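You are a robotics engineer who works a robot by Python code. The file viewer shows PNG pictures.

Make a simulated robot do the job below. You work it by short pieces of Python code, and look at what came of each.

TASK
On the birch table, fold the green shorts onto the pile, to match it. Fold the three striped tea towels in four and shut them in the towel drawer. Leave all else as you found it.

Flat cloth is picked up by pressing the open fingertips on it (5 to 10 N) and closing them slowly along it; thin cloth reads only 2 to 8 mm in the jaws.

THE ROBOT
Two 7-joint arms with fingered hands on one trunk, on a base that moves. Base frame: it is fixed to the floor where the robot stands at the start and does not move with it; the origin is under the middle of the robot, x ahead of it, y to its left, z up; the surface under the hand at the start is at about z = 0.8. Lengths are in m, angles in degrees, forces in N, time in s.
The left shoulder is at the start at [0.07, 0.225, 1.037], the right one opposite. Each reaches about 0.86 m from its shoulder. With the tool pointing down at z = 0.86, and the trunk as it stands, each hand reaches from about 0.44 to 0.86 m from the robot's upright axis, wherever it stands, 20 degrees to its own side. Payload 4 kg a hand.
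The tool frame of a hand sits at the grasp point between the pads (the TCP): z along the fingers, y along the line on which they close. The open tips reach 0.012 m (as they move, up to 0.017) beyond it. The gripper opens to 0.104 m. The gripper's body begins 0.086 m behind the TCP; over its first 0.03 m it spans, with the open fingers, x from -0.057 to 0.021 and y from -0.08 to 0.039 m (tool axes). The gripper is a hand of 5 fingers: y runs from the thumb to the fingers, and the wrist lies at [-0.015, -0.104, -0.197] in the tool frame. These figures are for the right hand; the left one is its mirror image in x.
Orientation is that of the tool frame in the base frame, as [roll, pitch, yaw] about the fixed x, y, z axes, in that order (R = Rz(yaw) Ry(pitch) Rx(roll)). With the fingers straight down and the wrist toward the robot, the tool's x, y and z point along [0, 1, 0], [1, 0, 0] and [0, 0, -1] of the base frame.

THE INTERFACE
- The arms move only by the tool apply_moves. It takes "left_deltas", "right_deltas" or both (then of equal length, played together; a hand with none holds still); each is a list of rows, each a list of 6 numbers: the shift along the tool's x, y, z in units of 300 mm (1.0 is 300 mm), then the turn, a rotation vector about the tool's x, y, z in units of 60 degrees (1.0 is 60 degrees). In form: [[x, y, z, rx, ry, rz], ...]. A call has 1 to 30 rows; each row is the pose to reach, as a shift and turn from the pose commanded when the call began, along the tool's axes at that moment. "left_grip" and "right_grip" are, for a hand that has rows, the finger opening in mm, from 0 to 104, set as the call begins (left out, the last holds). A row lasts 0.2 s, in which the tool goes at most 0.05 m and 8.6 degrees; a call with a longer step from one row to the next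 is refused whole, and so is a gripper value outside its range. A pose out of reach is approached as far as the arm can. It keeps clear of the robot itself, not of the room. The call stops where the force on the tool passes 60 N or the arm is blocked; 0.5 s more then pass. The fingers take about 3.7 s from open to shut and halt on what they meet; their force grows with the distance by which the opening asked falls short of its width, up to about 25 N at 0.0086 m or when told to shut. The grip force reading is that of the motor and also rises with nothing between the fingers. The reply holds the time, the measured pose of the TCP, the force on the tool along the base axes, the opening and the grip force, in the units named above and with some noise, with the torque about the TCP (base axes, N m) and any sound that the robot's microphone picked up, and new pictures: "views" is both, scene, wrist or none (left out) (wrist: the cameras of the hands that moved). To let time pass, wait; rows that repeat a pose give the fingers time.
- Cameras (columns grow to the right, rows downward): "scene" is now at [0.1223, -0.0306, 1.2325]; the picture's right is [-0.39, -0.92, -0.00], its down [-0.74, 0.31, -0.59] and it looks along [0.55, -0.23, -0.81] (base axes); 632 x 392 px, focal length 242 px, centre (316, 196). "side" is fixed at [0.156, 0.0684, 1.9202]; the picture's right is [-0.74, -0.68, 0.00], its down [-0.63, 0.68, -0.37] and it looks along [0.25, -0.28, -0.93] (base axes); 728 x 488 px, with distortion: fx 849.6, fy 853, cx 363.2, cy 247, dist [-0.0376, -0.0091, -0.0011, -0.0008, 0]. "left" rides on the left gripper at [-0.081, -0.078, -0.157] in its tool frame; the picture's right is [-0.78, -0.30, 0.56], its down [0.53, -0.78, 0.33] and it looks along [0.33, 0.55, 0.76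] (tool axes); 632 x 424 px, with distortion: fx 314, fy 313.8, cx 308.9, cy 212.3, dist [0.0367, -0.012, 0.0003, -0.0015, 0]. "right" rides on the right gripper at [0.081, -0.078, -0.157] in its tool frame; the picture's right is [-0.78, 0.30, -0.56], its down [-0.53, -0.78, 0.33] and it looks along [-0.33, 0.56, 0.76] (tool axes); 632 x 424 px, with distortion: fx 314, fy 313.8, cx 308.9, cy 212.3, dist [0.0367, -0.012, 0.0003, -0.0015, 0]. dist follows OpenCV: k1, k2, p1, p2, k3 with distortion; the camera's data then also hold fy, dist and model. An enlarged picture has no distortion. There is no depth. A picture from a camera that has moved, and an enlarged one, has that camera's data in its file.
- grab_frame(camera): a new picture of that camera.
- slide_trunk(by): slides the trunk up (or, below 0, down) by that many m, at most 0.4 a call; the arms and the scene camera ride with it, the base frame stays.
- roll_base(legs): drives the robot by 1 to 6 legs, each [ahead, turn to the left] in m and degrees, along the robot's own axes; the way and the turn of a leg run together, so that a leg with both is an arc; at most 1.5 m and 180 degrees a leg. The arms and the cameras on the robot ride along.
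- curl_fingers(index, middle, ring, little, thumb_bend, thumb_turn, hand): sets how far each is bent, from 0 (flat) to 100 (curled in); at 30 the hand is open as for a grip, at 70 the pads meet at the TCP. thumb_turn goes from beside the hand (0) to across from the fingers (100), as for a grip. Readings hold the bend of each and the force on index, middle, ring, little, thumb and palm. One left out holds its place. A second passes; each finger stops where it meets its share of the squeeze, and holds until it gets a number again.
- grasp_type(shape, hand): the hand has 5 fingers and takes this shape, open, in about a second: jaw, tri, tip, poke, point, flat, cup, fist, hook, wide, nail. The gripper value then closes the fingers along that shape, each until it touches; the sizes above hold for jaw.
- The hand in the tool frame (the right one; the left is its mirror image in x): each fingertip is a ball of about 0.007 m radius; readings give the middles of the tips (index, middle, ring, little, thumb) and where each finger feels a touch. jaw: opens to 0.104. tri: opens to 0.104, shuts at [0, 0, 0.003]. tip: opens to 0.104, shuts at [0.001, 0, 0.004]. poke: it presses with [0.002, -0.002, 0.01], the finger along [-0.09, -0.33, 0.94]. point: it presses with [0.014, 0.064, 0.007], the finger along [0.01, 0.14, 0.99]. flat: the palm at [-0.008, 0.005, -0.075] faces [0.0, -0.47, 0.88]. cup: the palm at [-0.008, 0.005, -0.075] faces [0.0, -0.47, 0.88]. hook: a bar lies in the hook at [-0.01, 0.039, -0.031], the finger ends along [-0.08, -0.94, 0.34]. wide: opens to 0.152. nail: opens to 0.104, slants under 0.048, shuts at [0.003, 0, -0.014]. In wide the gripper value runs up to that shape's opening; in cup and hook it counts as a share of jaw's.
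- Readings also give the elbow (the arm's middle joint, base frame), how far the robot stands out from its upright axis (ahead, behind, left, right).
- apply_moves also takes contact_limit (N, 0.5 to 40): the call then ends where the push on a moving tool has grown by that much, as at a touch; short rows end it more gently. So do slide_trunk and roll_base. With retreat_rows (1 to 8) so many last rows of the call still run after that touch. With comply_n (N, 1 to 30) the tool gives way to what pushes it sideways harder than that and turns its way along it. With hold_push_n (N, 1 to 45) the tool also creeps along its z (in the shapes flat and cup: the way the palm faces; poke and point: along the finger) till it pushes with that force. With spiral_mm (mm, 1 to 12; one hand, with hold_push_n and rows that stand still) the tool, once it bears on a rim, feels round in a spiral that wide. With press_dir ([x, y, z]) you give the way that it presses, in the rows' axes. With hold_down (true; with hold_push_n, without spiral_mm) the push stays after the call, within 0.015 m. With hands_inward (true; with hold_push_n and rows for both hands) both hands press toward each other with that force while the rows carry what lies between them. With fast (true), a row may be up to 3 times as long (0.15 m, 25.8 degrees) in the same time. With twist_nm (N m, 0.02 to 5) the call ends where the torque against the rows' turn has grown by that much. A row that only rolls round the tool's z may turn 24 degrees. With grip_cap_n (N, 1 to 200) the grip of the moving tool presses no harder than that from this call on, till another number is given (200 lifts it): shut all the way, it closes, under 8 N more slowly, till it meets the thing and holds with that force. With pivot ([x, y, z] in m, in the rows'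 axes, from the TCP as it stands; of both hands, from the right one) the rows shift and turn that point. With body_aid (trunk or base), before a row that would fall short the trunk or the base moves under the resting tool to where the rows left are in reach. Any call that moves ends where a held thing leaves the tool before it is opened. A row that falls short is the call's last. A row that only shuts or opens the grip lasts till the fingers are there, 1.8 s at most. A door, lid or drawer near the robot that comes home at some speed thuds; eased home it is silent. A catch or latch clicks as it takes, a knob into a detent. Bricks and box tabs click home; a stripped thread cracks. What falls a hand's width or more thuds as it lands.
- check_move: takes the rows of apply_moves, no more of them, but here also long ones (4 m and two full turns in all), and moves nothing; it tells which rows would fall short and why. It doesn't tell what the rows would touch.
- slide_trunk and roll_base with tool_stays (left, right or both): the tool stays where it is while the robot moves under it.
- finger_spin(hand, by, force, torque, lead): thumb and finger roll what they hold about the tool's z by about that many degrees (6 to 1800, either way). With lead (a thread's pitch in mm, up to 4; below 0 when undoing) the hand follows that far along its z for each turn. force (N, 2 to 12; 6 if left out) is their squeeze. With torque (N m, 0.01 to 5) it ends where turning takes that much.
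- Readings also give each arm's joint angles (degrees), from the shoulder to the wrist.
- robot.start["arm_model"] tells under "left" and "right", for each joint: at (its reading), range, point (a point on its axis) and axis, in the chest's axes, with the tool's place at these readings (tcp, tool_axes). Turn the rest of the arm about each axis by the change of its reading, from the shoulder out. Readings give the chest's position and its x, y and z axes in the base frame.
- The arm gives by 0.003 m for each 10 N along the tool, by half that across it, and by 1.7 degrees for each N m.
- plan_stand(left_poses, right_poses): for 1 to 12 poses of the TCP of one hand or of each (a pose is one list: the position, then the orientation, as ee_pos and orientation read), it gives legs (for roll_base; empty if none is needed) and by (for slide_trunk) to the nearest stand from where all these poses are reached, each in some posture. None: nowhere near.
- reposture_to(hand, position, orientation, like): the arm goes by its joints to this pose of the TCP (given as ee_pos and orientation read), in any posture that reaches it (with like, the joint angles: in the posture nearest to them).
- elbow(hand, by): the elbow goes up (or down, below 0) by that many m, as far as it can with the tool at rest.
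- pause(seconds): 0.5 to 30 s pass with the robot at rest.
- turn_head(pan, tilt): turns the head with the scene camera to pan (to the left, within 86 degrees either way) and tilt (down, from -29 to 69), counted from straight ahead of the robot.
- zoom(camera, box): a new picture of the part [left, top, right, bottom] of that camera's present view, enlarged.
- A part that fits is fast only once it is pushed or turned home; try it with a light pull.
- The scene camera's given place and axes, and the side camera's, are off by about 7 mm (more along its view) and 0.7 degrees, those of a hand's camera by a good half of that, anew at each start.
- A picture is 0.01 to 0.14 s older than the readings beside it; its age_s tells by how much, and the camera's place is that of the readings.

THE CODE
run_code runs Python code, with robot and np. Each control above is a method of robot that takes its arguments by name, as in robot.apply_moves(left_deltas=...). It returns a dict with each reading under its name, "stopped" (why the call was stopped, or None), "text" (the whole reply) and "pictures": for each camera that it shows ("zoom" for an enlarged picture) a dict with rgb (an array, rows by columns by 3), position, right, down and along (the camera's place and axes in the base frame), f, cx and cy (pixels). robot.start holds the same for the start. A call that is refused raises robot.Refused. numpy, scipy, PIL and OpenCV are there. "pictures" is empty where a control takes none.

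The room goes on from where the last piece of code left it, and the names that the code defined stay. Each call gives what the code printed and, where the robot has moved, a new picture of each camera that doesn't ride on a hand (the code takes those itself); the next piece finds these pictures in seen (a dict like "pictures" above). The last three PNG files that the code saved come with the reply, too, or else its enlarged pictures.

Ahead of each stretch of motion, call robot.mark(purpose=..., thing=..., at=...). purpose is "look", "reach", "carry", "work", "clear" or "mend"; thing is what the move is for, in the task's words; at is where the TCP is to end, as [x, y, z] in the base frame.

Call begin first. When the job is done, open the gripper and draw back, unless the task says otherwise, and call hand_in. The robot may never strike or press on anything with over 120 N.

Request:
begin()

```text
The code runs in /workdir/runs/start0.
clock: 0.0
left_ee_pos: [0.4646, 0.0573, 0.913]
left_orientation: [180.0, -0.1, 89.9]
left_wrist_force: [0.0, 0.0, 0.0]
left_moment: [0.0, 0.0, 0.0]
left_finger_gap: 0.1037
left_grasp_force: 0.0
left_shape: jaw
left_bend: [30.0, 30.0, 30.0, 30.0, 30.0, 97.0]
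left_finger forces: [0.1, 0.0, 0.0, 0.0, 0.0, 0.0]
left_fingertips: [[-0.0061, 0.0581, 0.003], [0.0115, 0.0593, 0.0044], [0.0277, 0.0603, 0.0002], [0.0433, 0.0565, -0.0193], [0.0003, -0.0591, 0.0022]]
left_joint angles: [96.8, 31.5, -82.2, 124.0, 64.0, -97.0, 89.0]
left_elbow: [0.359, 0.381, 1.074]
right_ee_pos: [0.4502, -0.4123, 0.9577]
right_orientation: [-179.9, 0.1, 89.9]
right_wrist_force: [0.0, 0.0, 0.0]
right_moment: [0.0, 0.0, 0.0]
right_finger_gap: 0.1037
right_grasp_force: 0.2
right_shape: jaw
right_bend: [30.0, 30.0, 30.0, 30.0, 30.0, 97.0]
right_finger forces: [0.0, 0.0, 0.0, 0.0, 0.1, 0.0]
right_fingertips: [[0.0061, 0.0581, 0.0031], [-0.0111, 0.0593, 0.0041], [-0.028, 0.0585, -0.0001], [-0.0432, 0.0567, -0.0198], [0.0002, -0.0586, 0.0021]]
right_joint angles: [17.2, 111.6, -8.6, 118.6, 95.7, -55.0, 29.0]
right_elbow: [0.054, -0.533, 1.156]
trunk travel left (down, up): [-0.532, 0.408]
robot x, y, heading: [-0.0007, -0.0017, 0.3]
stands out: [0.54, 0.27, 0.45, 0.61]
chest position: [0.0001, -0.0001, 1.0367]
chest axes: [[1.0, 0.0, -0.0001], [0.0, 1.0, 0.0001], [0.0001, -0.0001, 1.0]]
head pan, tilt: [-22.9, 53.6]
at 0 s; pictures: scene, side
```

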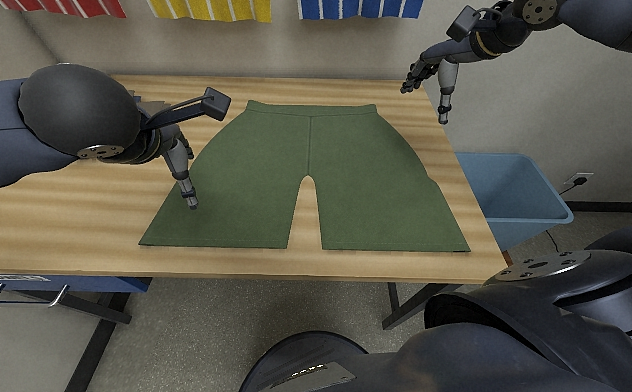

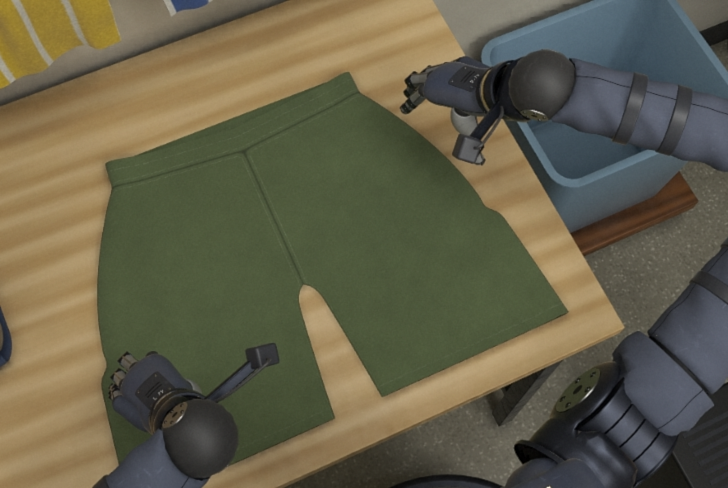

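```python
import json, os
print(robot.start.keys())
print({k:(v if k!='rgb' else v.shape) for k,v in robot.start['pictures']['scene'].items()})
print({k:(v if k!='rgb' else v.shape) for k,v in robot.start['pictures']['side'].items()})
print(robot.start['arm_model'])
print([m for m in dir(robot) if not m.startswith('_')])
from PIL import Image
def save(p,name,scale=2):
    im=Image.fromarray(np.asarray(p['rgb']).astype(np.uint8))
    if scale!=1: im=im.resize((int(im.width*scale),int(im.height*scale)),Image.LANCZOS)
    im.save(name)
P={}
P['s0']=robot.start['pictures']['scene']; P['side0']=robot.start['pictures']['side']
robot.mark(purpose="look", thing="the pile, the tea towels and the towel drawer", at=[0.4646,0.0573,0.913])
r=robot.turn_head(pan=25,tilt=30)
P['s1']=r['pictures']['scene']; save(P['s1'],'a.png')
print(r['text'])
```

```text
dict_keys(['stopped', 'text', 'clock', 'left_ee_pos', 'left_orientation', 'left_wrist_force', 'left_moment', 'left_finger_gap', 'left_grasp_force', 'left_shape', 'left_bend', 'left_finger forces', 'left_fingertips', 'left_joint angles', 'left_elbow', 'right_ee_pos', 'right_orientation', 'right_wrist_force', 'right_moment', 'right_finger_gap', 'right_grasp_force', 'right_shape', 'right_bend', 'right_finger forces', 'right_fingertips', 'right_joint angles', 'right_elbow', 'trunk travel left (down, up)', 'robot x, y, heading', 'stands out', 'chest position', 'chest axes', 'head pan, tilt', 'pictures', 'arm_model'])
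{'position': array([ 0.1223, -0.0306,  1.2325]), 'right': array([-3.887e-01, -9.214e-01, -1.000e-04]), 'down': array([-0.742 ,  0.313 , -0.5928]), 'along': array([ 0.5462, -0.2304, -0.8053]), 'f': 242.5, 'cx': 316.0, 'cy': 196.0, 'age_s': 0.045, 'rgb': (392, 632, 3)}
{'position': array([0.156 , 0.0684, 1.9202]), 'right': array([-0.7366, -0.6763,  0.    ]), 'down': array([-0.6271,  0.6831, -0.3744]), 'along': array([ 0.2532, -0.2758, -0.9273]), 'f': 849.6, 'cx': 363.2, 'cy': 247.0, 'fy': 853.0, 'dist': array([-0.0376, -0.0091, -0.0011, -0.0008,  0.    ]), 'model': 'radial', 'age_s': 0.029, 'rgb': (488, 728, 3)}
{'left': {'at': [96.77, 31.54, -82.23, 124.04, 63.97, -96.97, 89.03], 'range': [[-66.0, 170.0], [-23.0, 147.0], [-147.0, 147.0], [2.0, 144.0], [-164.0, 164.0], [-115.0, 115.0], [-172.0, 172.0]], 'point': [[0.0699, 0.1551, 0.0001], [0.0699, 0.2251, 0.0], [0.1536, 0.2769, 0.01], [0.3591, 0.3809, 0.0371], [0.3727, 0.2816, 0.0515], [0.36, 0.0724, 0.0738], [0.393, 0.0724, 0.0299]], 'axis': [[0.0, -1.0, 0.0001], [-0.1181, 0.0001, 0.993], [-0.8463, -0.5231, -0.1006], [0.1872, -0.1154, -0.9755], [0.0605, 0.9925, -0.1058], [-0.7988, -0.0154, -0.6014], [-0.6014, -0.0005, 0.7989]], 'slides': [False, False, False, False, False, False, False], 'tcp': [0.4643, 0.0575, -0.1235], 'tool_axes': [[0.001, 1.0, 0.0013], [1.0, -0.001, -0.0005], [-0.0005, 0.0013, -1.0]]}, 'right': {'at': [17.19, 111.61, -8.56, 118.57, 95.68, -55.04, 29.02], 'range': [[-66.0, 170.0], [-23.0, 147.0], [-147.0, 147.0], [2.0, 144.0], [-164.0, 164.0], [-115.0, 115.0], [-172.0, 172.0]], 'point': [[0.0699, -0.1549, 0.0001], [0.0699, -0.2249, 0.0001], [0.0591, -0.3169, 0.035], [0.0536, -0.5327, 0.1195], [0.1522, -0.5103, 0.1244], [0.3456, -0.4267, 0.1186], [0.3787, -0.4268, 0.0747]], 'axis': [[0.0, -1.0, 0.0001],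 [-0.9553, 0.0, -0.2957], [-0.1089, -0.9296, 0.352], [-0.1297, 0.3644, 0.9222], [0.9177, 0.3964, -0.0276], [0.3866, -0.8746, 0.2927], [0.6011, -0.0017, -0.7992]], 'slides': [False, False, False, False, False, False, False], 'tcp': [0.4499, -0.4121, -0.0787], 'tool_axes': [[0.0012, 1.0, -0.0012], [1.0, -0.0012, -0.0009], [-0.0009, -0.0012, -1.0]]}}
['Refused', 'start']
clock: 1.6
left_ee_pos: [0.4645, 0.0573, 0.913]
left_orientation: [180.0, -0.1, 89.9]
left_wrist_force: [0.0, 0.0, 0.0]
left_moment: [0.0, 0.0, 0.0]
left_finger_gap: 0.1037
left_grasp_force: 0.1
left_shape: jaw
left_bend: [30.0, 30.0, 30.0, 30.0, 30.0, 97.0]
left_finger forces: [0.1, 0.0, 0.0, 0.0, 0.1, 0.1]
left_fingertips: [[-0.0061, 0.0581, 0.003], [0.0115, 0.0593, 0.0044], [0.0277, 0.0603, 0.0002], [0.0433, 0.0565, -0.0193], [0.0003, -0.0591, 0.0022]]
left_joint angles: [96.8, 31.5, -82.2, 124.0, 64.0, -97.0, 89.0]
left_elbow: [0.359, 0.381, 1.074]
right_ee_pos: [0.4502, -0.4123, 0.9577]
right_orientation: [-179.9, 0.1, 89.9]
right_wrist_force: [0.0, 0.0, 0.0]
right_moment: [0.0, -0.01, 0.0]
right_finger_gap: 0.1037
right_grasp_force: 0.0
right_shape: jaw
right_bend: [30.0, 30.0, 30.0, 30.0, 30.0, 97.0]
right_finger forces: [0.0, 0.0, 0.1, 0.0, 0.0, 0.0]
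right_fingertips: [[0.0061, 0.0581, 0.0031], [-0.0111, 0.0593, 0.0041], [-0.028, 0.0585, -0.0001], [-0.0432, 0.0567, -0.0198], [0.0002, -0.0586, 0.0021]]
right_joint angles: [17.2, 111.6, -8.6, 118.6, 95.7, -55.0, 29.0]
right_elbow: [0.054, -0.533, 1.156]
trunk travel left (down, up): [-0.532, 0.408]
robot x, y, heading: [-0.0007, -0.0017, 0.3]
stands out: [0.54, 0.27, 0.44, 0.61]
chest position: [0.0001, -0.0001, 1.0367]
chest axes: [[1.0, 0.0, -0.0001], [0.0, 1.0, 0.0001], [0.0001, -0.0001, 1.0]]
head pan, tilt: [25.0, 29.9]
at 2 s; pictures: scene, side, a.png
```

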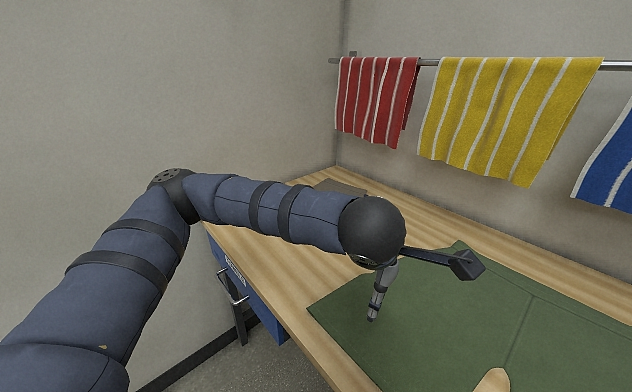

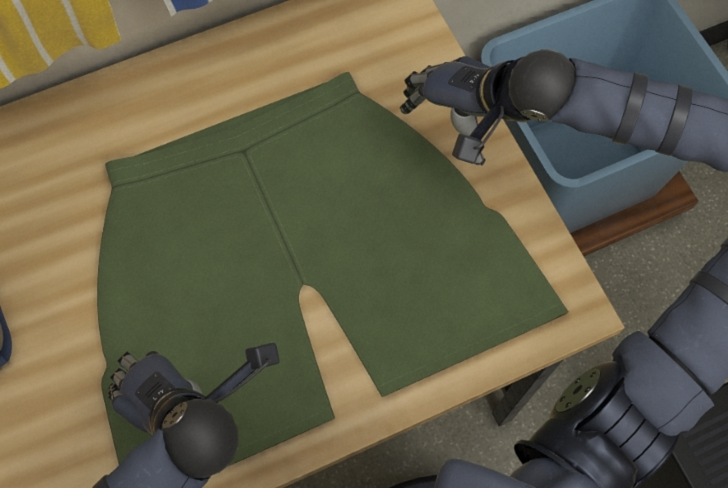

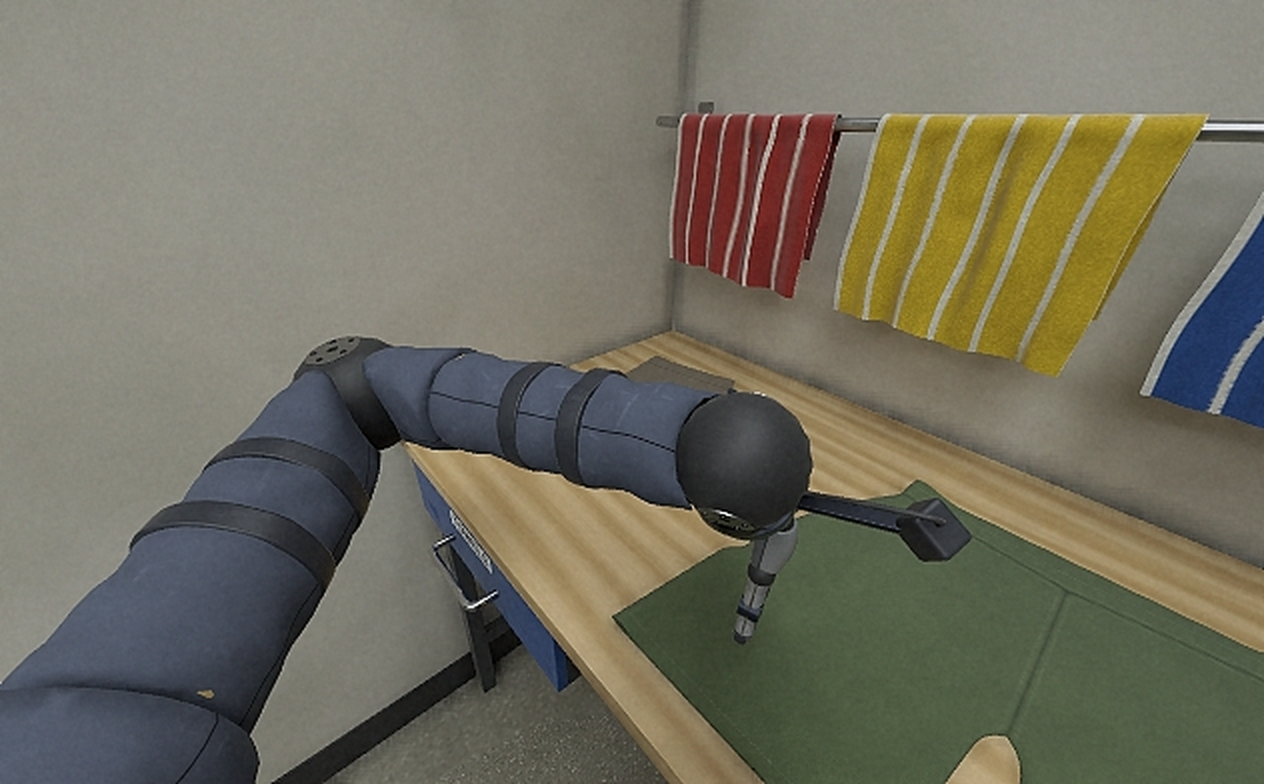

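```python
for c in ['left','right']:
    r=robot.grab_frame(camera=c); P[c+'0']=r['pictures'][c]; save(P[c+'0'],c+'.png')
    print({k:v for k,v in P[c+'0'].items() if k!='rgb'})
r=robot.zoom(camera='scene',box=[190,220,310,340]); save(r['pictures']['zoom'],'z.png',1)
print({k:(v if k!='rgb' else v.shape) for k,v in r['pictures']['zoom'].items()})
```

```text
{'position': array([ 0.3868, -0.0238,  1.0701]), 'right': array([-0.2969, -0.7754, -0.5573]), 'down': array([-0.7774,  0.5352, -0.3306]), 'along': array([ 0.5546,  0.3351, -0.7617]), 'f': 314.0, 'cx': 308.9, 'cy': 212.3, 'fy': 313.8, 'dist': array([ 0.0367, -0.012 ,  0.0003, -0.0015,  0.    ]), 'model': 'radial', 'age_s': 0.037}
{'position': array([ 0.3725, -0.3317,  1.1154]), 'right': array([ 0.2968, -0.7754,  0.5573]), 'down': array([-0.7775, -0.5351, -0.3303]), 'along': array([ 0.5544, -0.3353, -0.7617]), 'f': 314.0, 'cx': 308.9, 'cy': 212.3, 'fy': 313.8, 'dist': array([ 0.0367, -0.012 ,  0.0003, -0.0015,  0.    ]), 'model': 'radial', 'age_s': 0.039}
{'position': array([0.1386, 0.0411, 1.2694]), 'right': array([ 4.227e-01, -9.063e-01, -2.000e-04]), 'down': array([-0.4523, -0.2108, -0.8666]), 'along': array([ 0.7853,  0.3664, -0.499 ]), 'f': 792.3, 'cx': 531.6, 'cy': -78.4, 'age_s': 0.042, 'rgb': (392, 632, 3)}
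at 2 s; pictures: left.png, right.png, z.png
```

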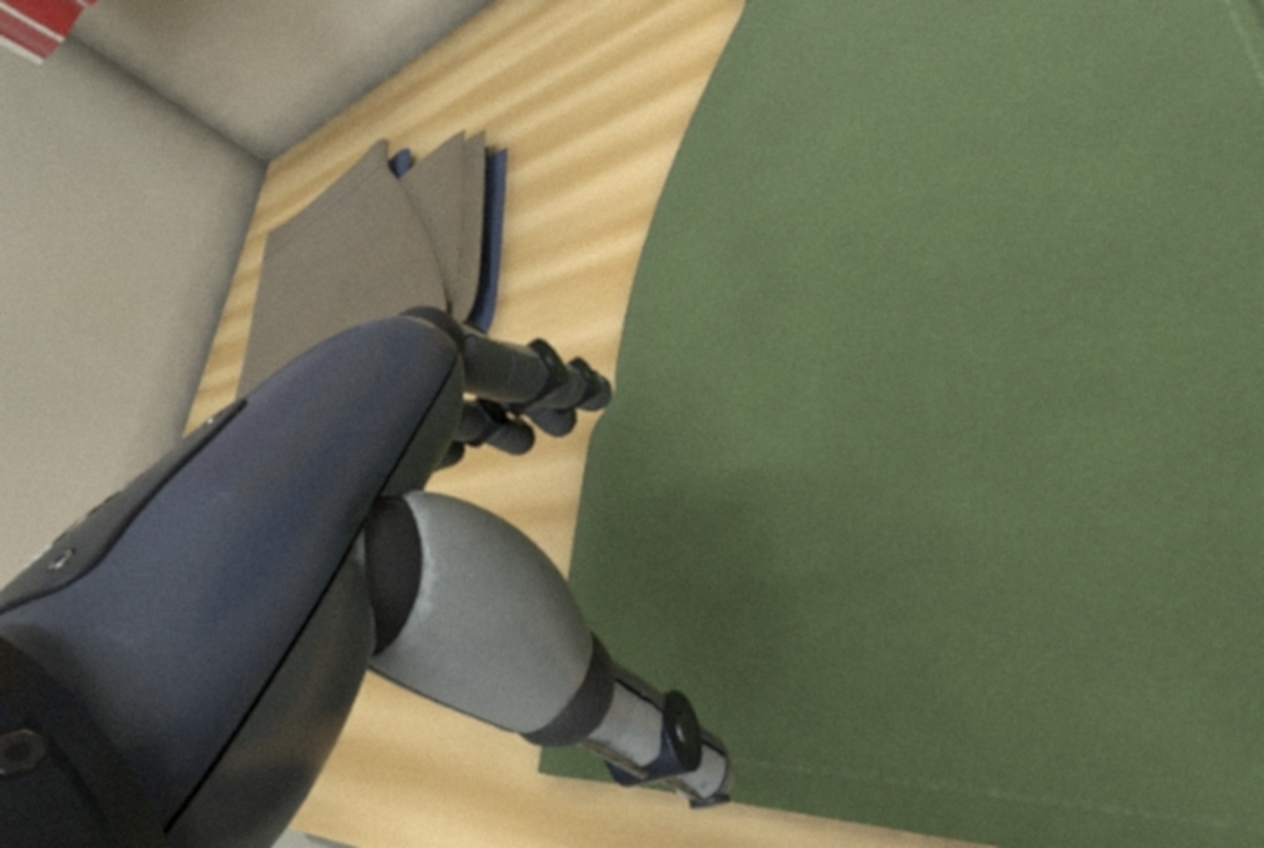

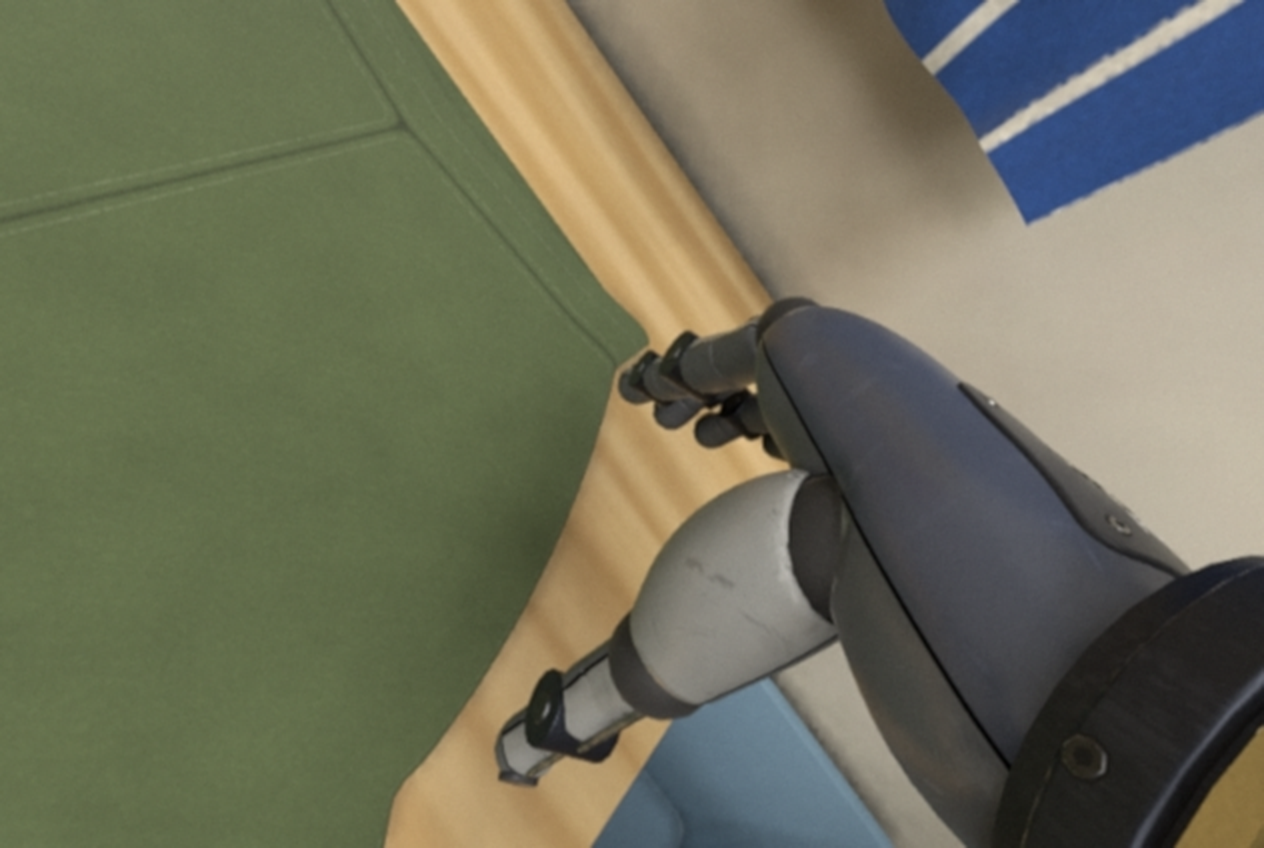

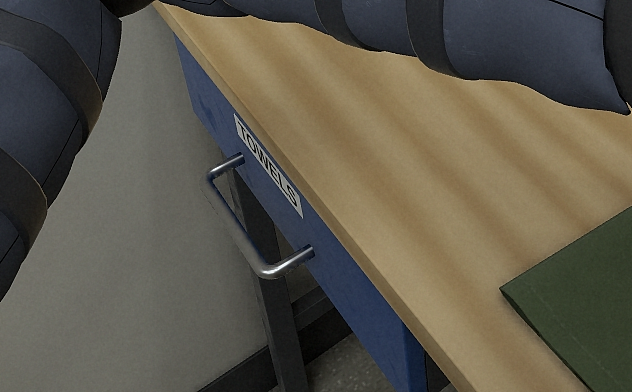

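```python
import cv2
from scipy.spatial.transform import Rotation as Rot
def ray(p,u,v):
    fy=p.get('fy',p['f'])
    if 'dist' in p and p['dist'] is not None:
        K=np.array([[p['f'],0,p['cx']],[0,fy,p['cy']],[0,0,1]],float)
        x,y=cv2.undistortPoints(np.array([[[u,v]]],float),K,np.array(p['dist'],float))[0,0]
    else:
        x=(u-p['cx'])/p['f']; y=(v-p['cy'])/fy
    d=x*np.array(p['right'])+y*np.array(p['down'])+np.array(p['along'])
    return np.array(p['position'],float), d/np.linalg.norm(d)
def onz(p,u,v,z=0.8):
    o,d=ray(p,u,v); t=(z-o[2])/d[2]; return o+t*d
def proj(p,X):
    X=np.asarray(X,float); d=X-np.array(p['position'])
    zc=d@np.array(p['along']); x=d@np.array(p['right'])/zc; y=d@np.array(p['down'])/zc
    if 'dist' in p and p['dist'] is not None:
        k1,k2,p1,p2,k3=p['dist']; r2=x*x+y*y; s=1+k1*r2+k2*r2**2+k3*r2**3
        bad=r2>2.2
        x,y=x*s+2*p1*x*y+p2*(r2+2*x*x), y*s+p1*(r2+2*y*y)+2*p2*x*y
        zc=np.where(bad,-1,zc)
    u=p['f']*x+p['cx']; v=p.get('fy',p['f'])*y+p['cy']
    return np.stack([np.where(zc>0,u,-1e4),np.where(zc>0,v,-1e4)],-1)
def tri(obs):
    A=np.zeros((3,3)); b=np.zeros(3); rs=[]
    for p,u,v in obs:
        o,d=ray(p,u,v); M=np.eye(3)-np.outer(d,d); A+=M; b+=M@o; rs.append((o,M))
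    X=np.linalg.solve(A,b)
    return X,[float(np.linalg.norm(M@(X-o))) for o,M in rs]
np.set_printoptions(precision=4,suppress=True,linewidth=150)
s0,sd=P['s0'],P['side0']
pairs={'waistL':((248,100),(106,163)),'waistR':((375,104),(348,72)),'hemRout':((471,251),(568,313)),'hemRin':((322,249),(383,396)),'hemLin':((287,248),(334,418)),'crotch':((308,176),(305,285)),'tablecorner':((512,268),(623,328))}
for k,(a,b) in pairs.items():
    print(k,tri([(s0,*a),(sd,*b)]),onz(s0,*a),onz(sd,*b))
print(onz(s0,138,244))
for uv in [(0,273),(490,279),(112,75),(420,80)]: print(uv,onz(s0,*uv))
for uv in [(300,455),(623,328),(436,0),(0,105),(300,14)]: print(uv,onz(sd,*uv))
```

```text
waistL (array([ 0.8291, -0.103 ,  0.8076]), [0.0009078672039457022, 0.0009078672039457159]) [ 0.8416 -0.1033  0.8   ] [ 0.8338 -0.1051  0.8   ]
waistR (array([ 0.6814, -0.4683,  0.7897]), [0.0003554949768960067, 0.00035549497689612317]) [ 0.6686 -0.4578  0.8   ] [ 0.6765 -0.4637  0.8   ]
hemRout (array([ 0.1864, -0.3945,  0.775 ]), [0.0011689259662740266, 0.0011689259662740923]) [ 0.1819 -0.375   0.8   ] [ 0.1869 -0.3841  0.8   ]
hemRin (array([ 0.3003, -0.1232,  0.7877]), [0.004617668652399531, 0.004617668652399606]) [ 0.2955 -0.1161  0.8   ] [ 0.2984 -0.1257  0.8   ]
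hemLin (array([ 0.3268, -0.0583,  0.7943]), [0.002804791422338695, 0.0028047914223386767]) [ 0.3234 -0.0552  0.8   ] [ 0.3265 -0.0604  0.8   ]
crotch (array([ 0.4873, -0.167 ,  0.7872]), [0.0034157186734211694, 0.0034157186734212154]) [ 0.4769 -0.1597  0.8   ] [ 0.4832 -0.1678  0.8   ]
tablecorner (array([ 0.1226, -0.4152,  0.8056]), [0.004872722711278226, 0.004872722711278177]) [ 0.1275 -0.4194  0.8   ] [ 0.1175 -0.4183  0.8   ]
[0.4433 0.2075 0.8   ]
(0, 273) [0.478  0.4351 0.8   ]
(490, 279) [ 0.128  -0.3671  0.8   ]
(112, 75) [1.178  0.2993 0.8   ]
(420, 80) [ 0.7311 -0.6732  0.8   ]
(300, 455) [0.3261 0.0043 0.8   ]
(623, 328) [ 0.1175 -0.4183  0.8   ]
(436, 0) [ 0.6649 -0.66    0.8   ]
(0, 105) [ 1.031  -0.0599  0.8   ]
(300, 14) [ 0.8075 -0.4917  0.8   ]
at 2 s; pictures: none, as the robot has not moved
```

```python
TH=np.radians(-22.9)
U=np.array([np.cos(TH),np.sin(TH),0]); V=np.array([-np.sin(TH),np.cos(TH),0]); Z=np.array([0,0,1.])
def T(u,v,z): return u*U+v*V+z*Z
def toT(X): X=np.asarray(X,float); return np.array([X@U,X@V,X[2]])
def ortho(p,name,u0=0.2,u1=1.05,v0=-0.45,v1=1.3,z=0.8,res=0.0015,grid=0.1):
    us=np.arange(u1,u0,-res); vs=np.arange(v1,v0,-res)
    UU,VV=np.meshgrid(us,vs,indexing='ij')
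    X=UU[...,None]*U+VV[...,None]*V+z*Z
    uv=proj(p,X).astype(np.float32)
    im=cv2.remap(np.asarray(p['rgb']).astype(np.uint8),uv[...,0],uv[...,1],cv2.INTER_CUBIC)
    im=np.ascontiguousarray(im)
    if grid:
        ov=im.copy()
        for u in np.arange(np.ceil(u0/grid)*grid,u1,grid):
            y=int(round((u1-u)/res)); cv2.line(ov,(0,y),(im.shape[1],y),(255,255,255),1); cv2.putText(im,'%.2f'%u,(2,y-2),0,0.4,(255,0,255),1);cv2.putText(ov,'%.2f'%u,(2,y-2),0,0.4,(255,0,255),1)
        for v in np.arange(np.ceil(v0/grid)*grid,v1,grid):
            x=int(round((v1-v)/res)); cv2.line(ov,(x,0),(x,im.shape[0]),(255,255,255),1); cv2.putText(im,'%.2f'%v,(x+2,10),0,0.4,(255,0,255),1);cv2.putText(ov,'%.2f'%v,(x+2,10),0,0.4,(255,0,255),1)
        im=cv2.addWeighted(im,0.7,ov,0.3,0)
    if name: Image.fromarray(im).save(name)
    return im
robot.mark(purpose="look", thing="the three striped tea towels and the room beside the table", at=[0.4646,0.0573,0.913])
r=robot.turn_head(pan=-23,tilt=15); P['s2']=r['pictures']['scene']; save(P['s2'],'a.png')
r=robot.turn_head(pan=70,tilt=40); P['s3']=r['pictures']['scene']; save(P['s3'],'b.png')
ortho(P['left0'],'c.png')
```

```text
at 5 s; pictures: scene, side, a.png, b.png, c.png
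```

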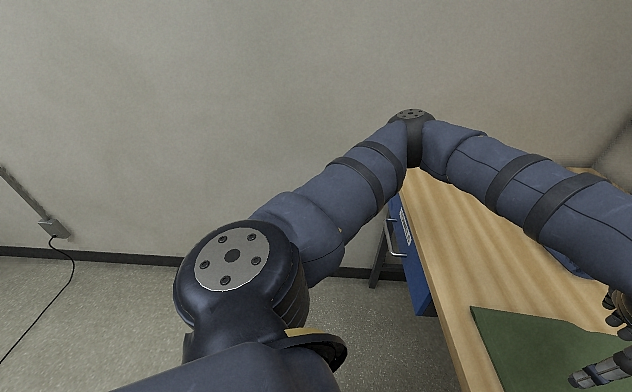

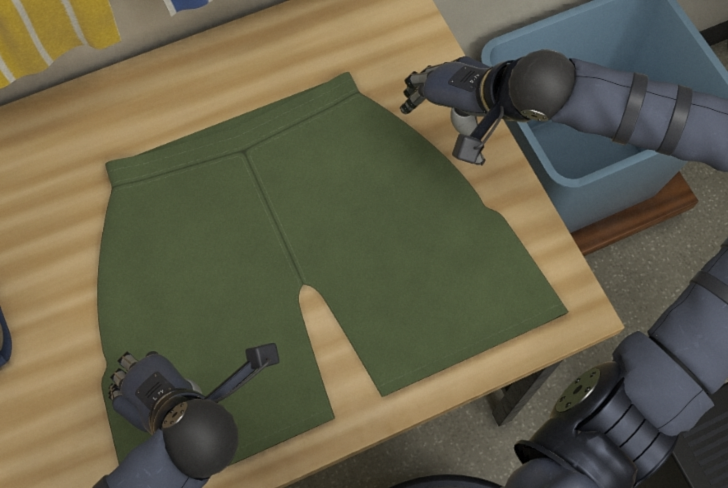

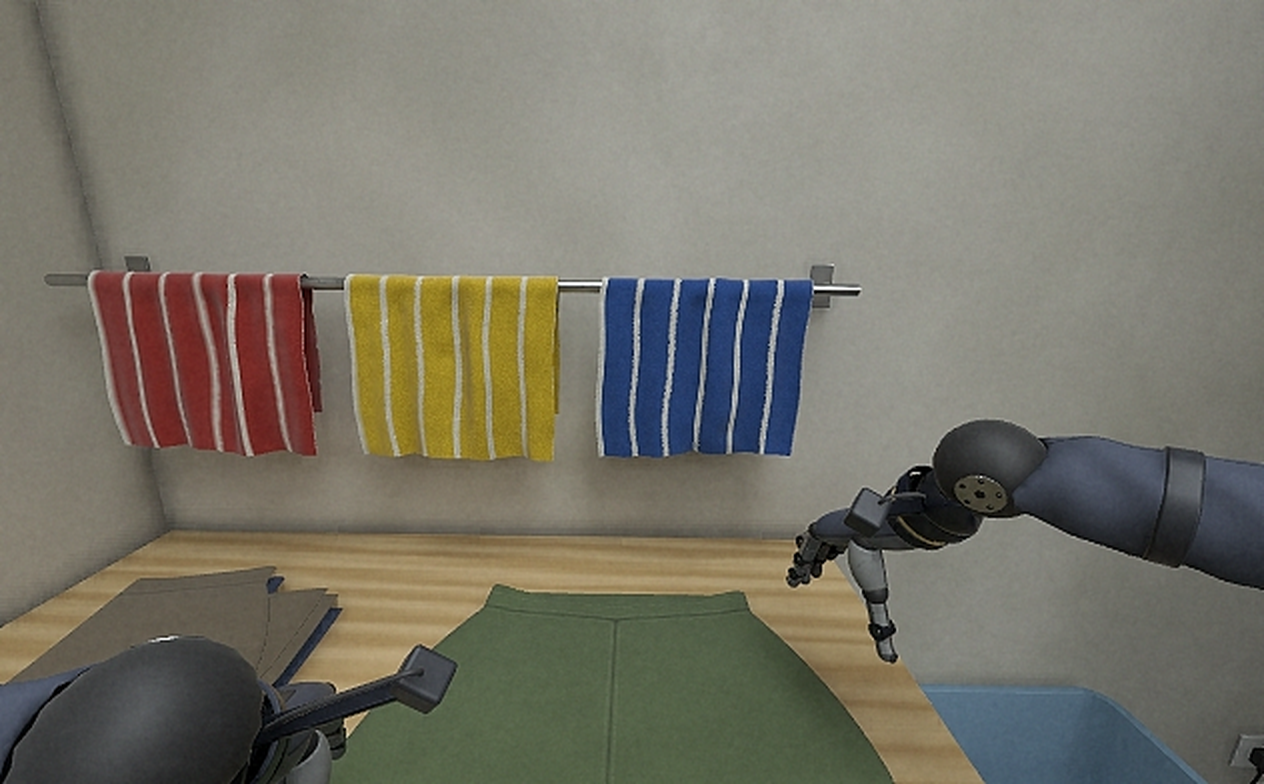

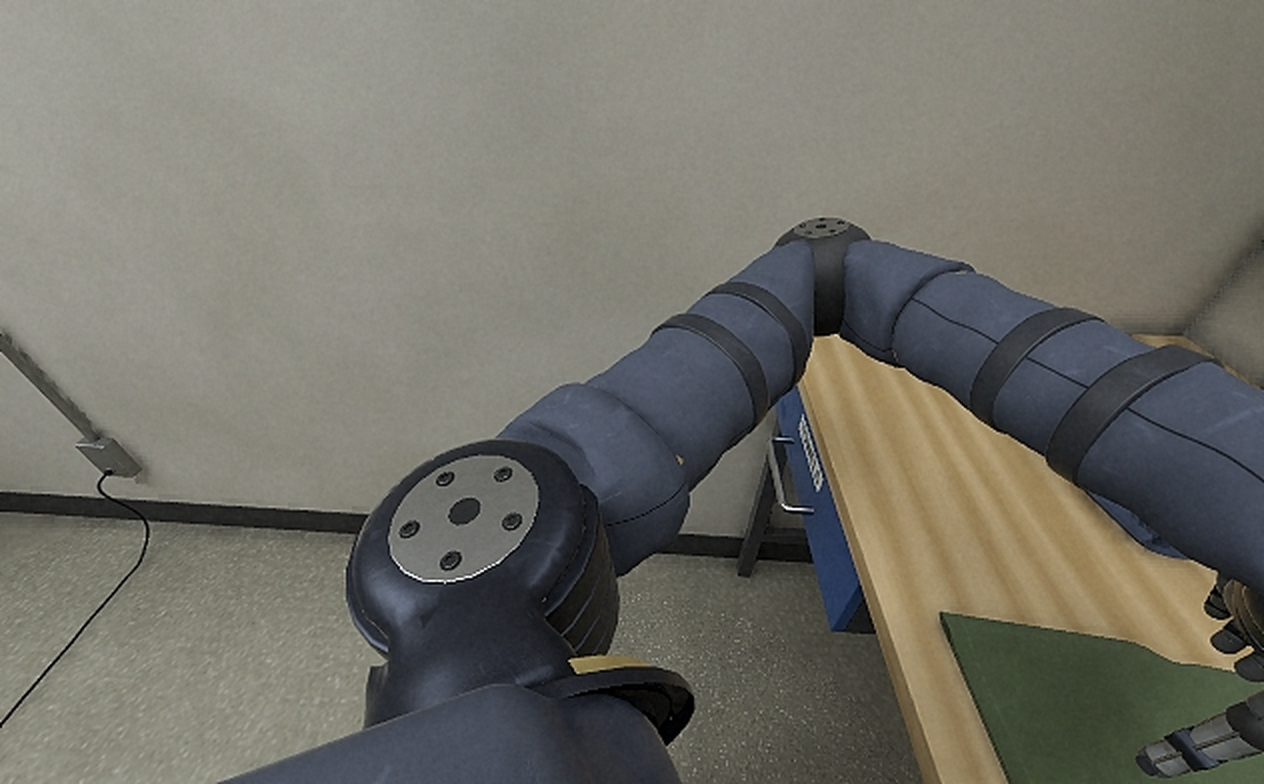

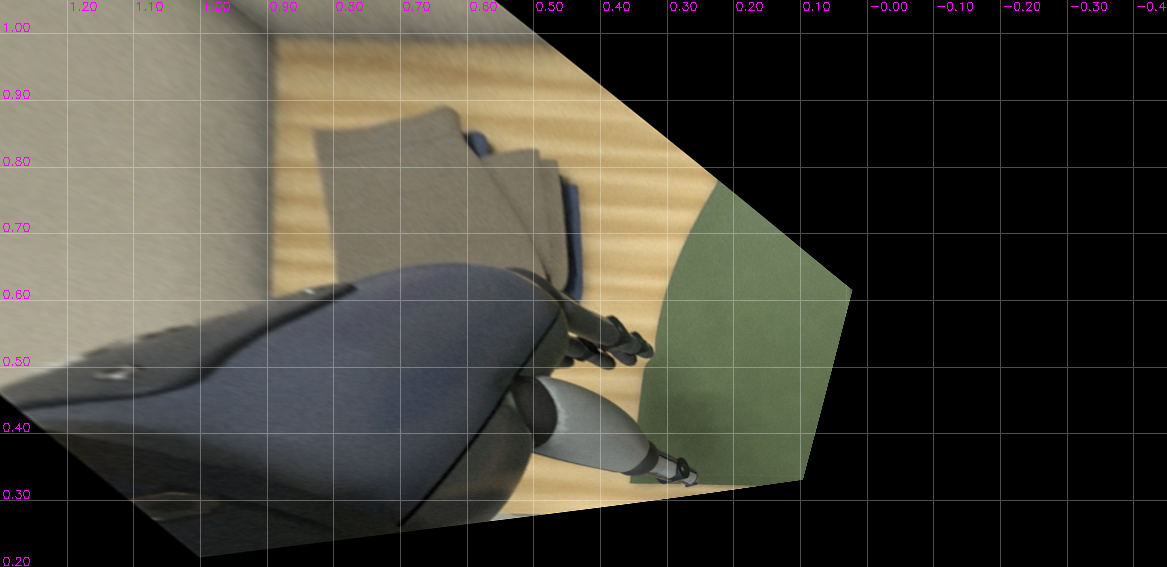

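```python
r=robot.zoom(camera='left',box=[105,55,285,215]); P['zl0']=r['pictures']['zoom']; save(P['zl0'],'a.png',2)
a=ortho(P['side0'],None,v1=0.6,res=0.0012); b=ortho(P['s0'],None,v1=0.6,res=0.0012)
Image.fromarray(np.hstack([a,b])).save('b.png')
ortho(P['s2'],'c.png',v1=1.05,res=0.0012,z=0.82)
```

```text
at 5 s; pictures: a.png, b.png, c.png
```

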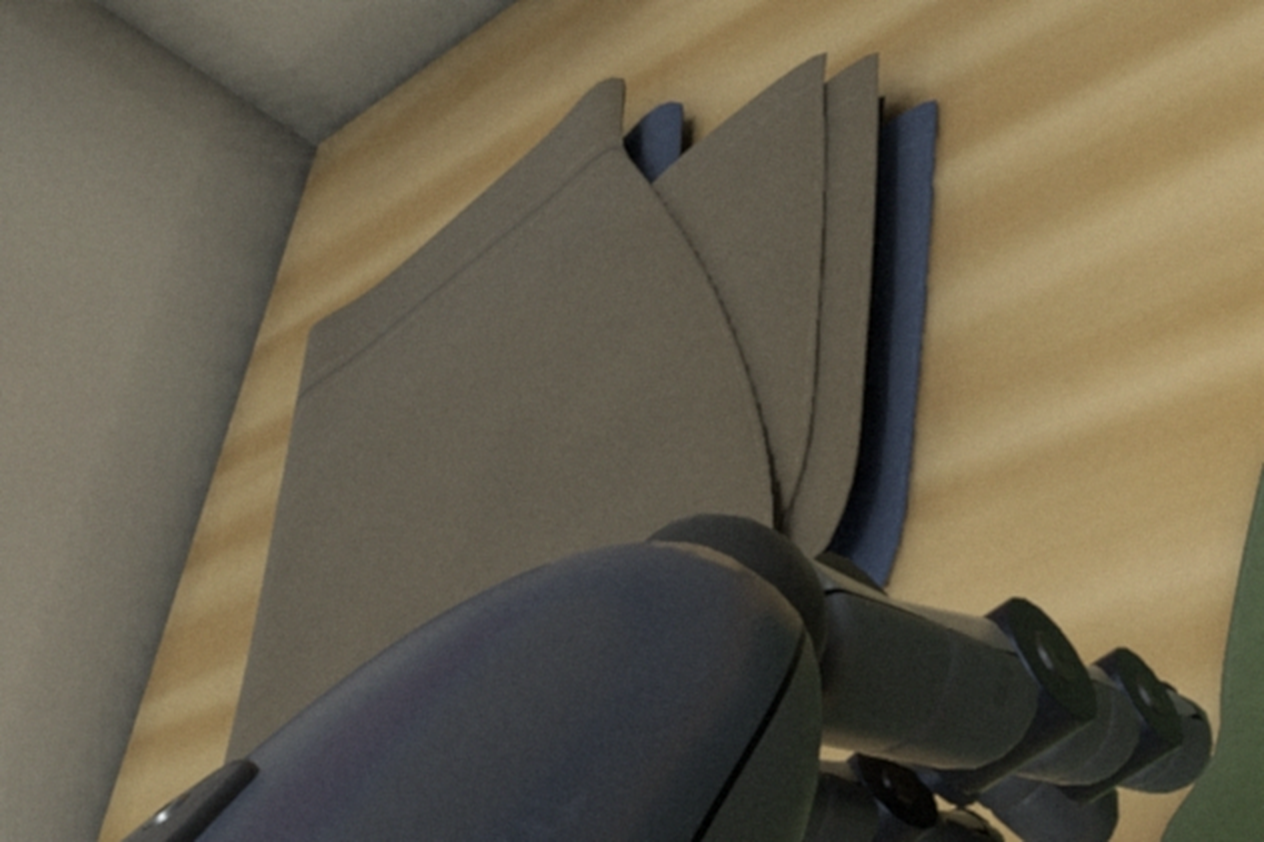

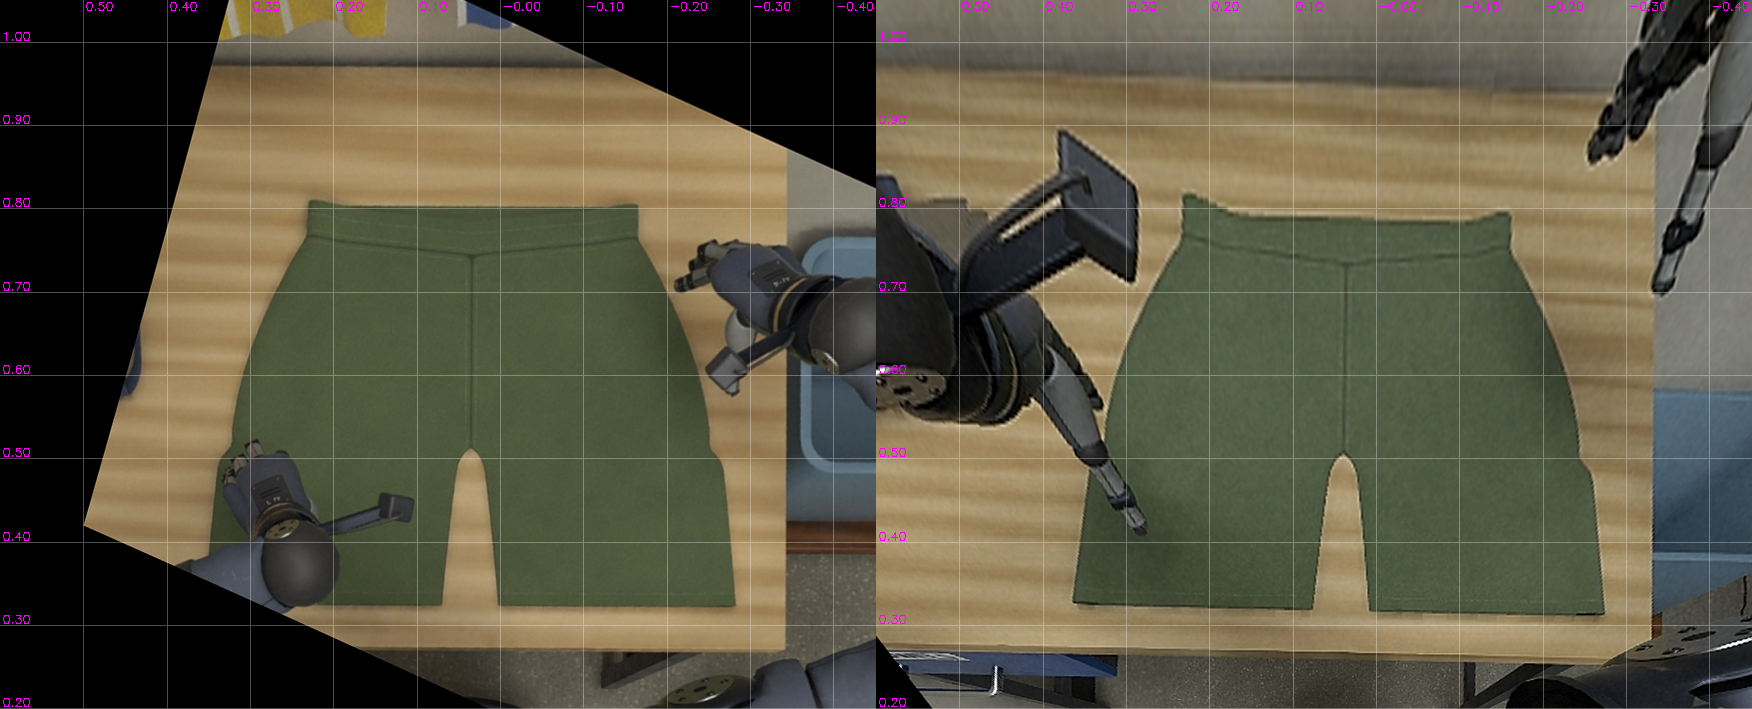

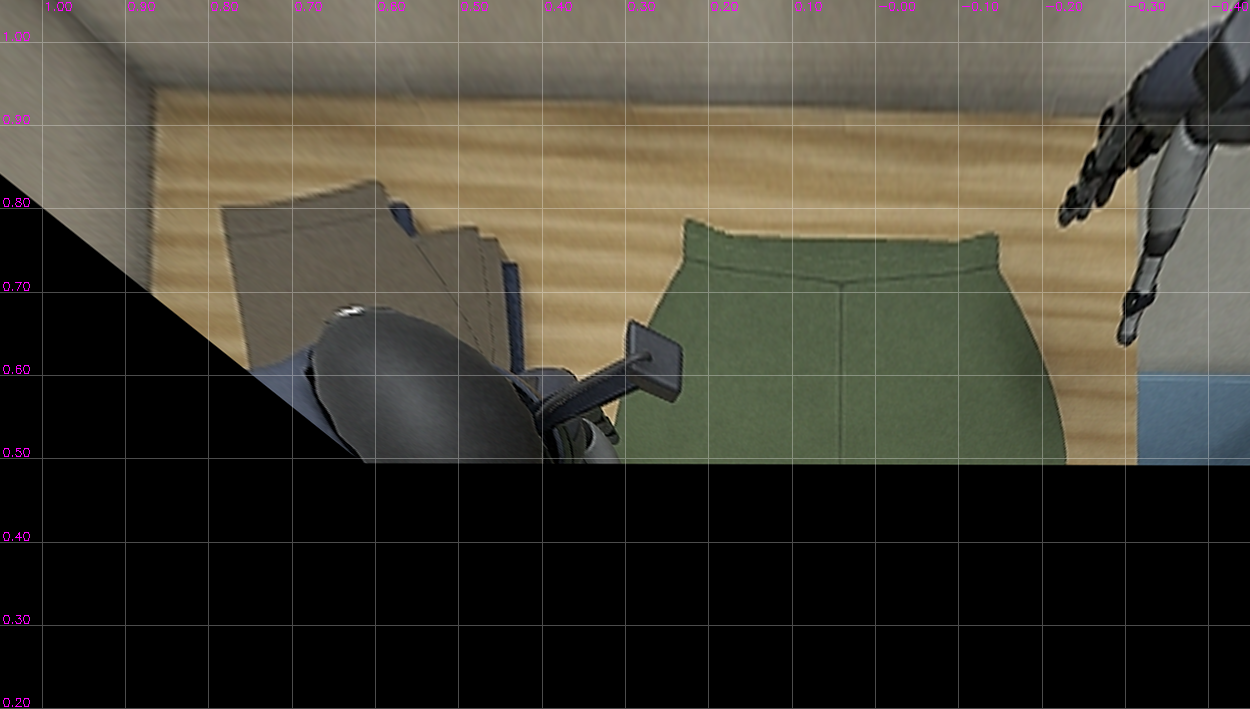

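```python
from scipy.optimize import least_squares
from scipy.spatial.transform import Slerp
AM=robot.start['arm_model']
def fk(h,q):
    m=AM[h]; R=np.eye(3); t=np.zeros(3); pts=[]
    for i in range(7):
        a=np.array(m['axis'][i]); a=a/np.linalg.norm(a); p=np.array(m['point'][i])
        pts.append(R@p+t)
        th=np.radians(q[i]-m['at'][i]); K=np.array([[0,-a[2],a[1]],[a[2],0,-a[0]],[-a[1],a[0],0]])
        Ri=np.eye(3)+np.sin(th)*K+(1-np.cos(th))*K@K
        t=t+R@(p-Ri@p); R=R@Ri
    return R@np.array(m['tcp'])+t, R@np.array(m['tool_axes']).T, np.array(pts)
for h in ['left','right']:
    p,R,pts=fk(h,AM[h]['at']); print(h,p,R,pts,sep='\n')
    print(np.linalg.norm(pts[3]-pts[1]),np.linalg.norm(pts[5]-pts[3]),np.linalg.norm(pts[5]-pts[1]), R.T@(pts[5]-p), R.T@(pts[6]-p))
    q=list(AM[h]['at']); 
    for e in [2,20,144]:
        q[3]=e; pts=fk(h,q)[2]; print(e,np.linalg.norm(pts[5]-pts[1]))
s1,s2,s3=P['s1'],P['s2'],P['s3']
for k,o in {'redTL':[(s1,341,57),(s2,45,136)],'redTR':[(s1,418,57),(s2,152,137)],'yelTL':[(s1,441,57),(s2,174,138)],'yelTR':[(s1,604,57),(s2,278,139)],
  'redBL':[(s1,335,128),(s2,62,222),(s0,46,16)],'redBR':[(s1,396,148),(s2,158,228),(s0,126,17)],'yelBL':[(s1,417,154),(s2,181,227),(s0,152,15)],'yelBR':[(s1,530,188),(s2,277,230),(s0,272,23),(sd,121,40)],'bluBL':[(s1,571,197),(s2,299,228),(s0,299,20),(sd,169,14)],
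  'bluBR':[(s2,396,227),(s0,418,18),(P['right0'],514,112)]}.items():
    X,e=tri(o); print(k,toT(X),np.round(e,3))
```

```text
left
[ 0.4643  0.0575 -0.1235]
[[ 0.001   1.     -0.0005]
 [ 1.     -0.001   0.0013]
 [ 0.0013 -0.0005 -1.    ]]
[[0.0699 0.1551 0.0001]
 [0.0699 0.2251 0.    ]
 [0.1536 0.2769 0.01  ]
 [0.3591 0.3809 0.0371]
 [0.3727 0.2816 0.0515]
 [0.36   0.0724 0.0738]
 [0.393  0.0724 0.0299]]
0.3305853747521205 0.3106766003418989 0.33603830138839824 [ 0.0151 -0.1044 -0.1972] [ 0.015  -0.0714 -0.1533]
2 0.6406136927478953
20 0.6372417175061479
144 0.23655874846903682
right
[ 0.4499 -0.4121 -0.0787]
[[ 0.0012  1.     -0.0009]
 [ 1.     -0.0012 -0.0012]
 [-0.0012 -0.0009 -1.    ]]
[[ 0.0699 -0.1549  0.0001]
 [ 0.0699 -0.2249  0.0001]
 [ 0.0591 -0.3169  0.035 ]
 [ 0.0536 -0.5327  0.1195]
 [ 0.1522 -0.5103  0.1244]
 [ 0.3456 -0.4267  0.1186]
 [ 0.3787 -0.4268  0.0747]]
0.3305493760393445 0.310645795078575 0.3616296171499232 [-0.015  -0.1045 -0.1972] [-0.015  -0.0713 -0.1533]
2 0.6405473754958078
20 0.6371742354745846
144 0.23652490926141406
redTL [0.8567 0.783  1.2739] [0.007 0.007]
redTR [0.8974 0.5081 1.2722] [0.005 0.005]
yelTL [0.8696 0.4271 1.2712] [0.003 0.003]
yelTR [0.8081 0.1174 1.271 ] [0.003 0.003]
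redBL [0.6091 0.5226 1.099 ] [0.03  0.02  0.042]
redBR [0.8138 0.4798 1.0163] [0.005 0.003 0.005]
yelBL [0.775  0.3905 1.0324] [0.007 0.005 0.003]
yelBR [0.8541 0.1346 0.9925] [0.006 0.005 0.002 0.001]
bluBL [0.8629 0.0642 0.9958] [0.008 0.007 0.001 0.002]
bluBR [ 0.816  -0.2242  1.0213] [0.005 0.005 0.007]
at 5 s; pictures: none, as the robot has not moved
```

```python
import time
S={'last':r if 'left_ee_pos' in r else robot.start}
def Rof(rpy): return Rot.from_euler('xyz',rpy,degrees=True).as_matrix()
def rpy(R): return Rot.from_matrix(R).as_euler('xyz',degrees=True)
def meas(h,r=None):
    r=r or S['last']; return np.array(r[h+'_ee_pos'],float),Rof(r[h+'_orientation'])
CMD={h:meas(h,robot.start) for h in ['left','right']}
def rv(axis,deg): return Rot.from_rotvec(np.radians(deg)*np.asarray(axis,float)/np.linalg.norm(axis)).as_matrix()
def Rdown(psi,pitch=0,roll=0):
    """tool down, y at psi deg left of the table's depth axis; pitch>0 swings the fingertips toward +y; roll>0 swings them toward +x"""
    y=np.cos(np.radians(psi))*U+np.sin(np.radians(psi))*V; z=-Z; x=np.cross(y,z)
    R=np.stack([x,y,z],1)
    return R@rv([1,0,0],-pitch)@rv([0,1,0],roll)
def rowsof(p0,R0,poses):
    return [list(map(float,np.r_[R0.T@(p-p0)/0.3, np.degrees(Rot.from_matrix(R0.T@R).as_rotvec())/60])) for p,R in poses]
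def base_now():
    x,y,hd=S['last']['robot x, y, heading']; return np.array([x,y,0.]),hd
def hypo(poses,stand):
    """poses as they would be, relative to the robot, if it stood at (u,v,heading in table frame, trunk dz)"""
    bu,bv,ph,dz=stand; b=T(bu,bv,0); hd=ph+np.degrees(TH); b0,hd0=base_now()
    Rz=rv(Z,hd0-hd)
    return [(Rz@(p-b)+b0-dz*Z,Rz@R) for p,R in poses]
def chk(L=None,R=None,stand=None):
    kw={}
    for h,ps in (('left',L),('right',R)):
        if ps is None: continue
        if stand is not None: ps=hypo(ps,stand)
        kw[h+'_deltas']=rowsof(*CMD[h],ps)
    return robot.check_move(**kw)
VC=0.035
def foldarc(u,v,n=7,k=0.9,z0=0.81):
    r=v-VC; return [T(u,VC+r*np.cos(a),z0+k*r*np.sin(a)) for a in np.linspace(0,np.pi,n)]
L=[(p,Rdown(-70)) for p in foldarc(0.37,0.335)]; Rr=[(p,Rdown(50)) for p in foldarc(0.75,0.225)]
t=time.time(); r=chk(L,Rr); print(time.time()-t); print(r)
```

```text
1.418583631515503
{'stopped': None, 'text': "left hand would fall short: row 6, 7 (row 6: the arm would meet the robot's body; short by 0.062 m and 0.0 degrees; no clear posture reaches the last pose from here; with body_aid the robot looks for a place from which the rows are in reach)\nleft fingertips at the last pose, as now bent (base frame): [[0.229, -0.446, 0.807], [0.246, -0.448, 0.806], [0.263, -0.45, 0.81], [0.278, -0.447, 0.829], [0.241, -0.329, 0.808]]\nright fingertips at the last pose, as now bent (base frame): [[0.679, -0.403, 0.807], [0.688, -0.417, 0.806], [0.696, -0.432, 0.81], [0.701, -0.447, 0.829], [0.578, -0.461, 0.808]]", 'left hand would fall short': "row 6, 7 (row 6: the arm would meet the robot's body; short by 0.062 m and 0.0 degrees; no clear posture reaches the last pose from here; with body_aid the robot looks for a place from which the rows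 are in reach)", 'left fingertips at the last pose, as now bent (base frame)': [[0.229, -0.446, 0.807], [0.246, -0.448, 0.806], [0.263, -0.45, 0.81], [0.278, -0.447, 0.829], [0.241, -0.329, 0.808]], 'right fingertips at the last pose, as now bent (base frame)': [[0.679, -0.403, 0.807], [0.688, -0.417, 0.806], [0.696, -0.432, 0.81], [0.701, -0.447, 0.829], [0.578, -0.461, 0.808]], 'pictures': {}}
at 5 s; pictures: scene, side
```

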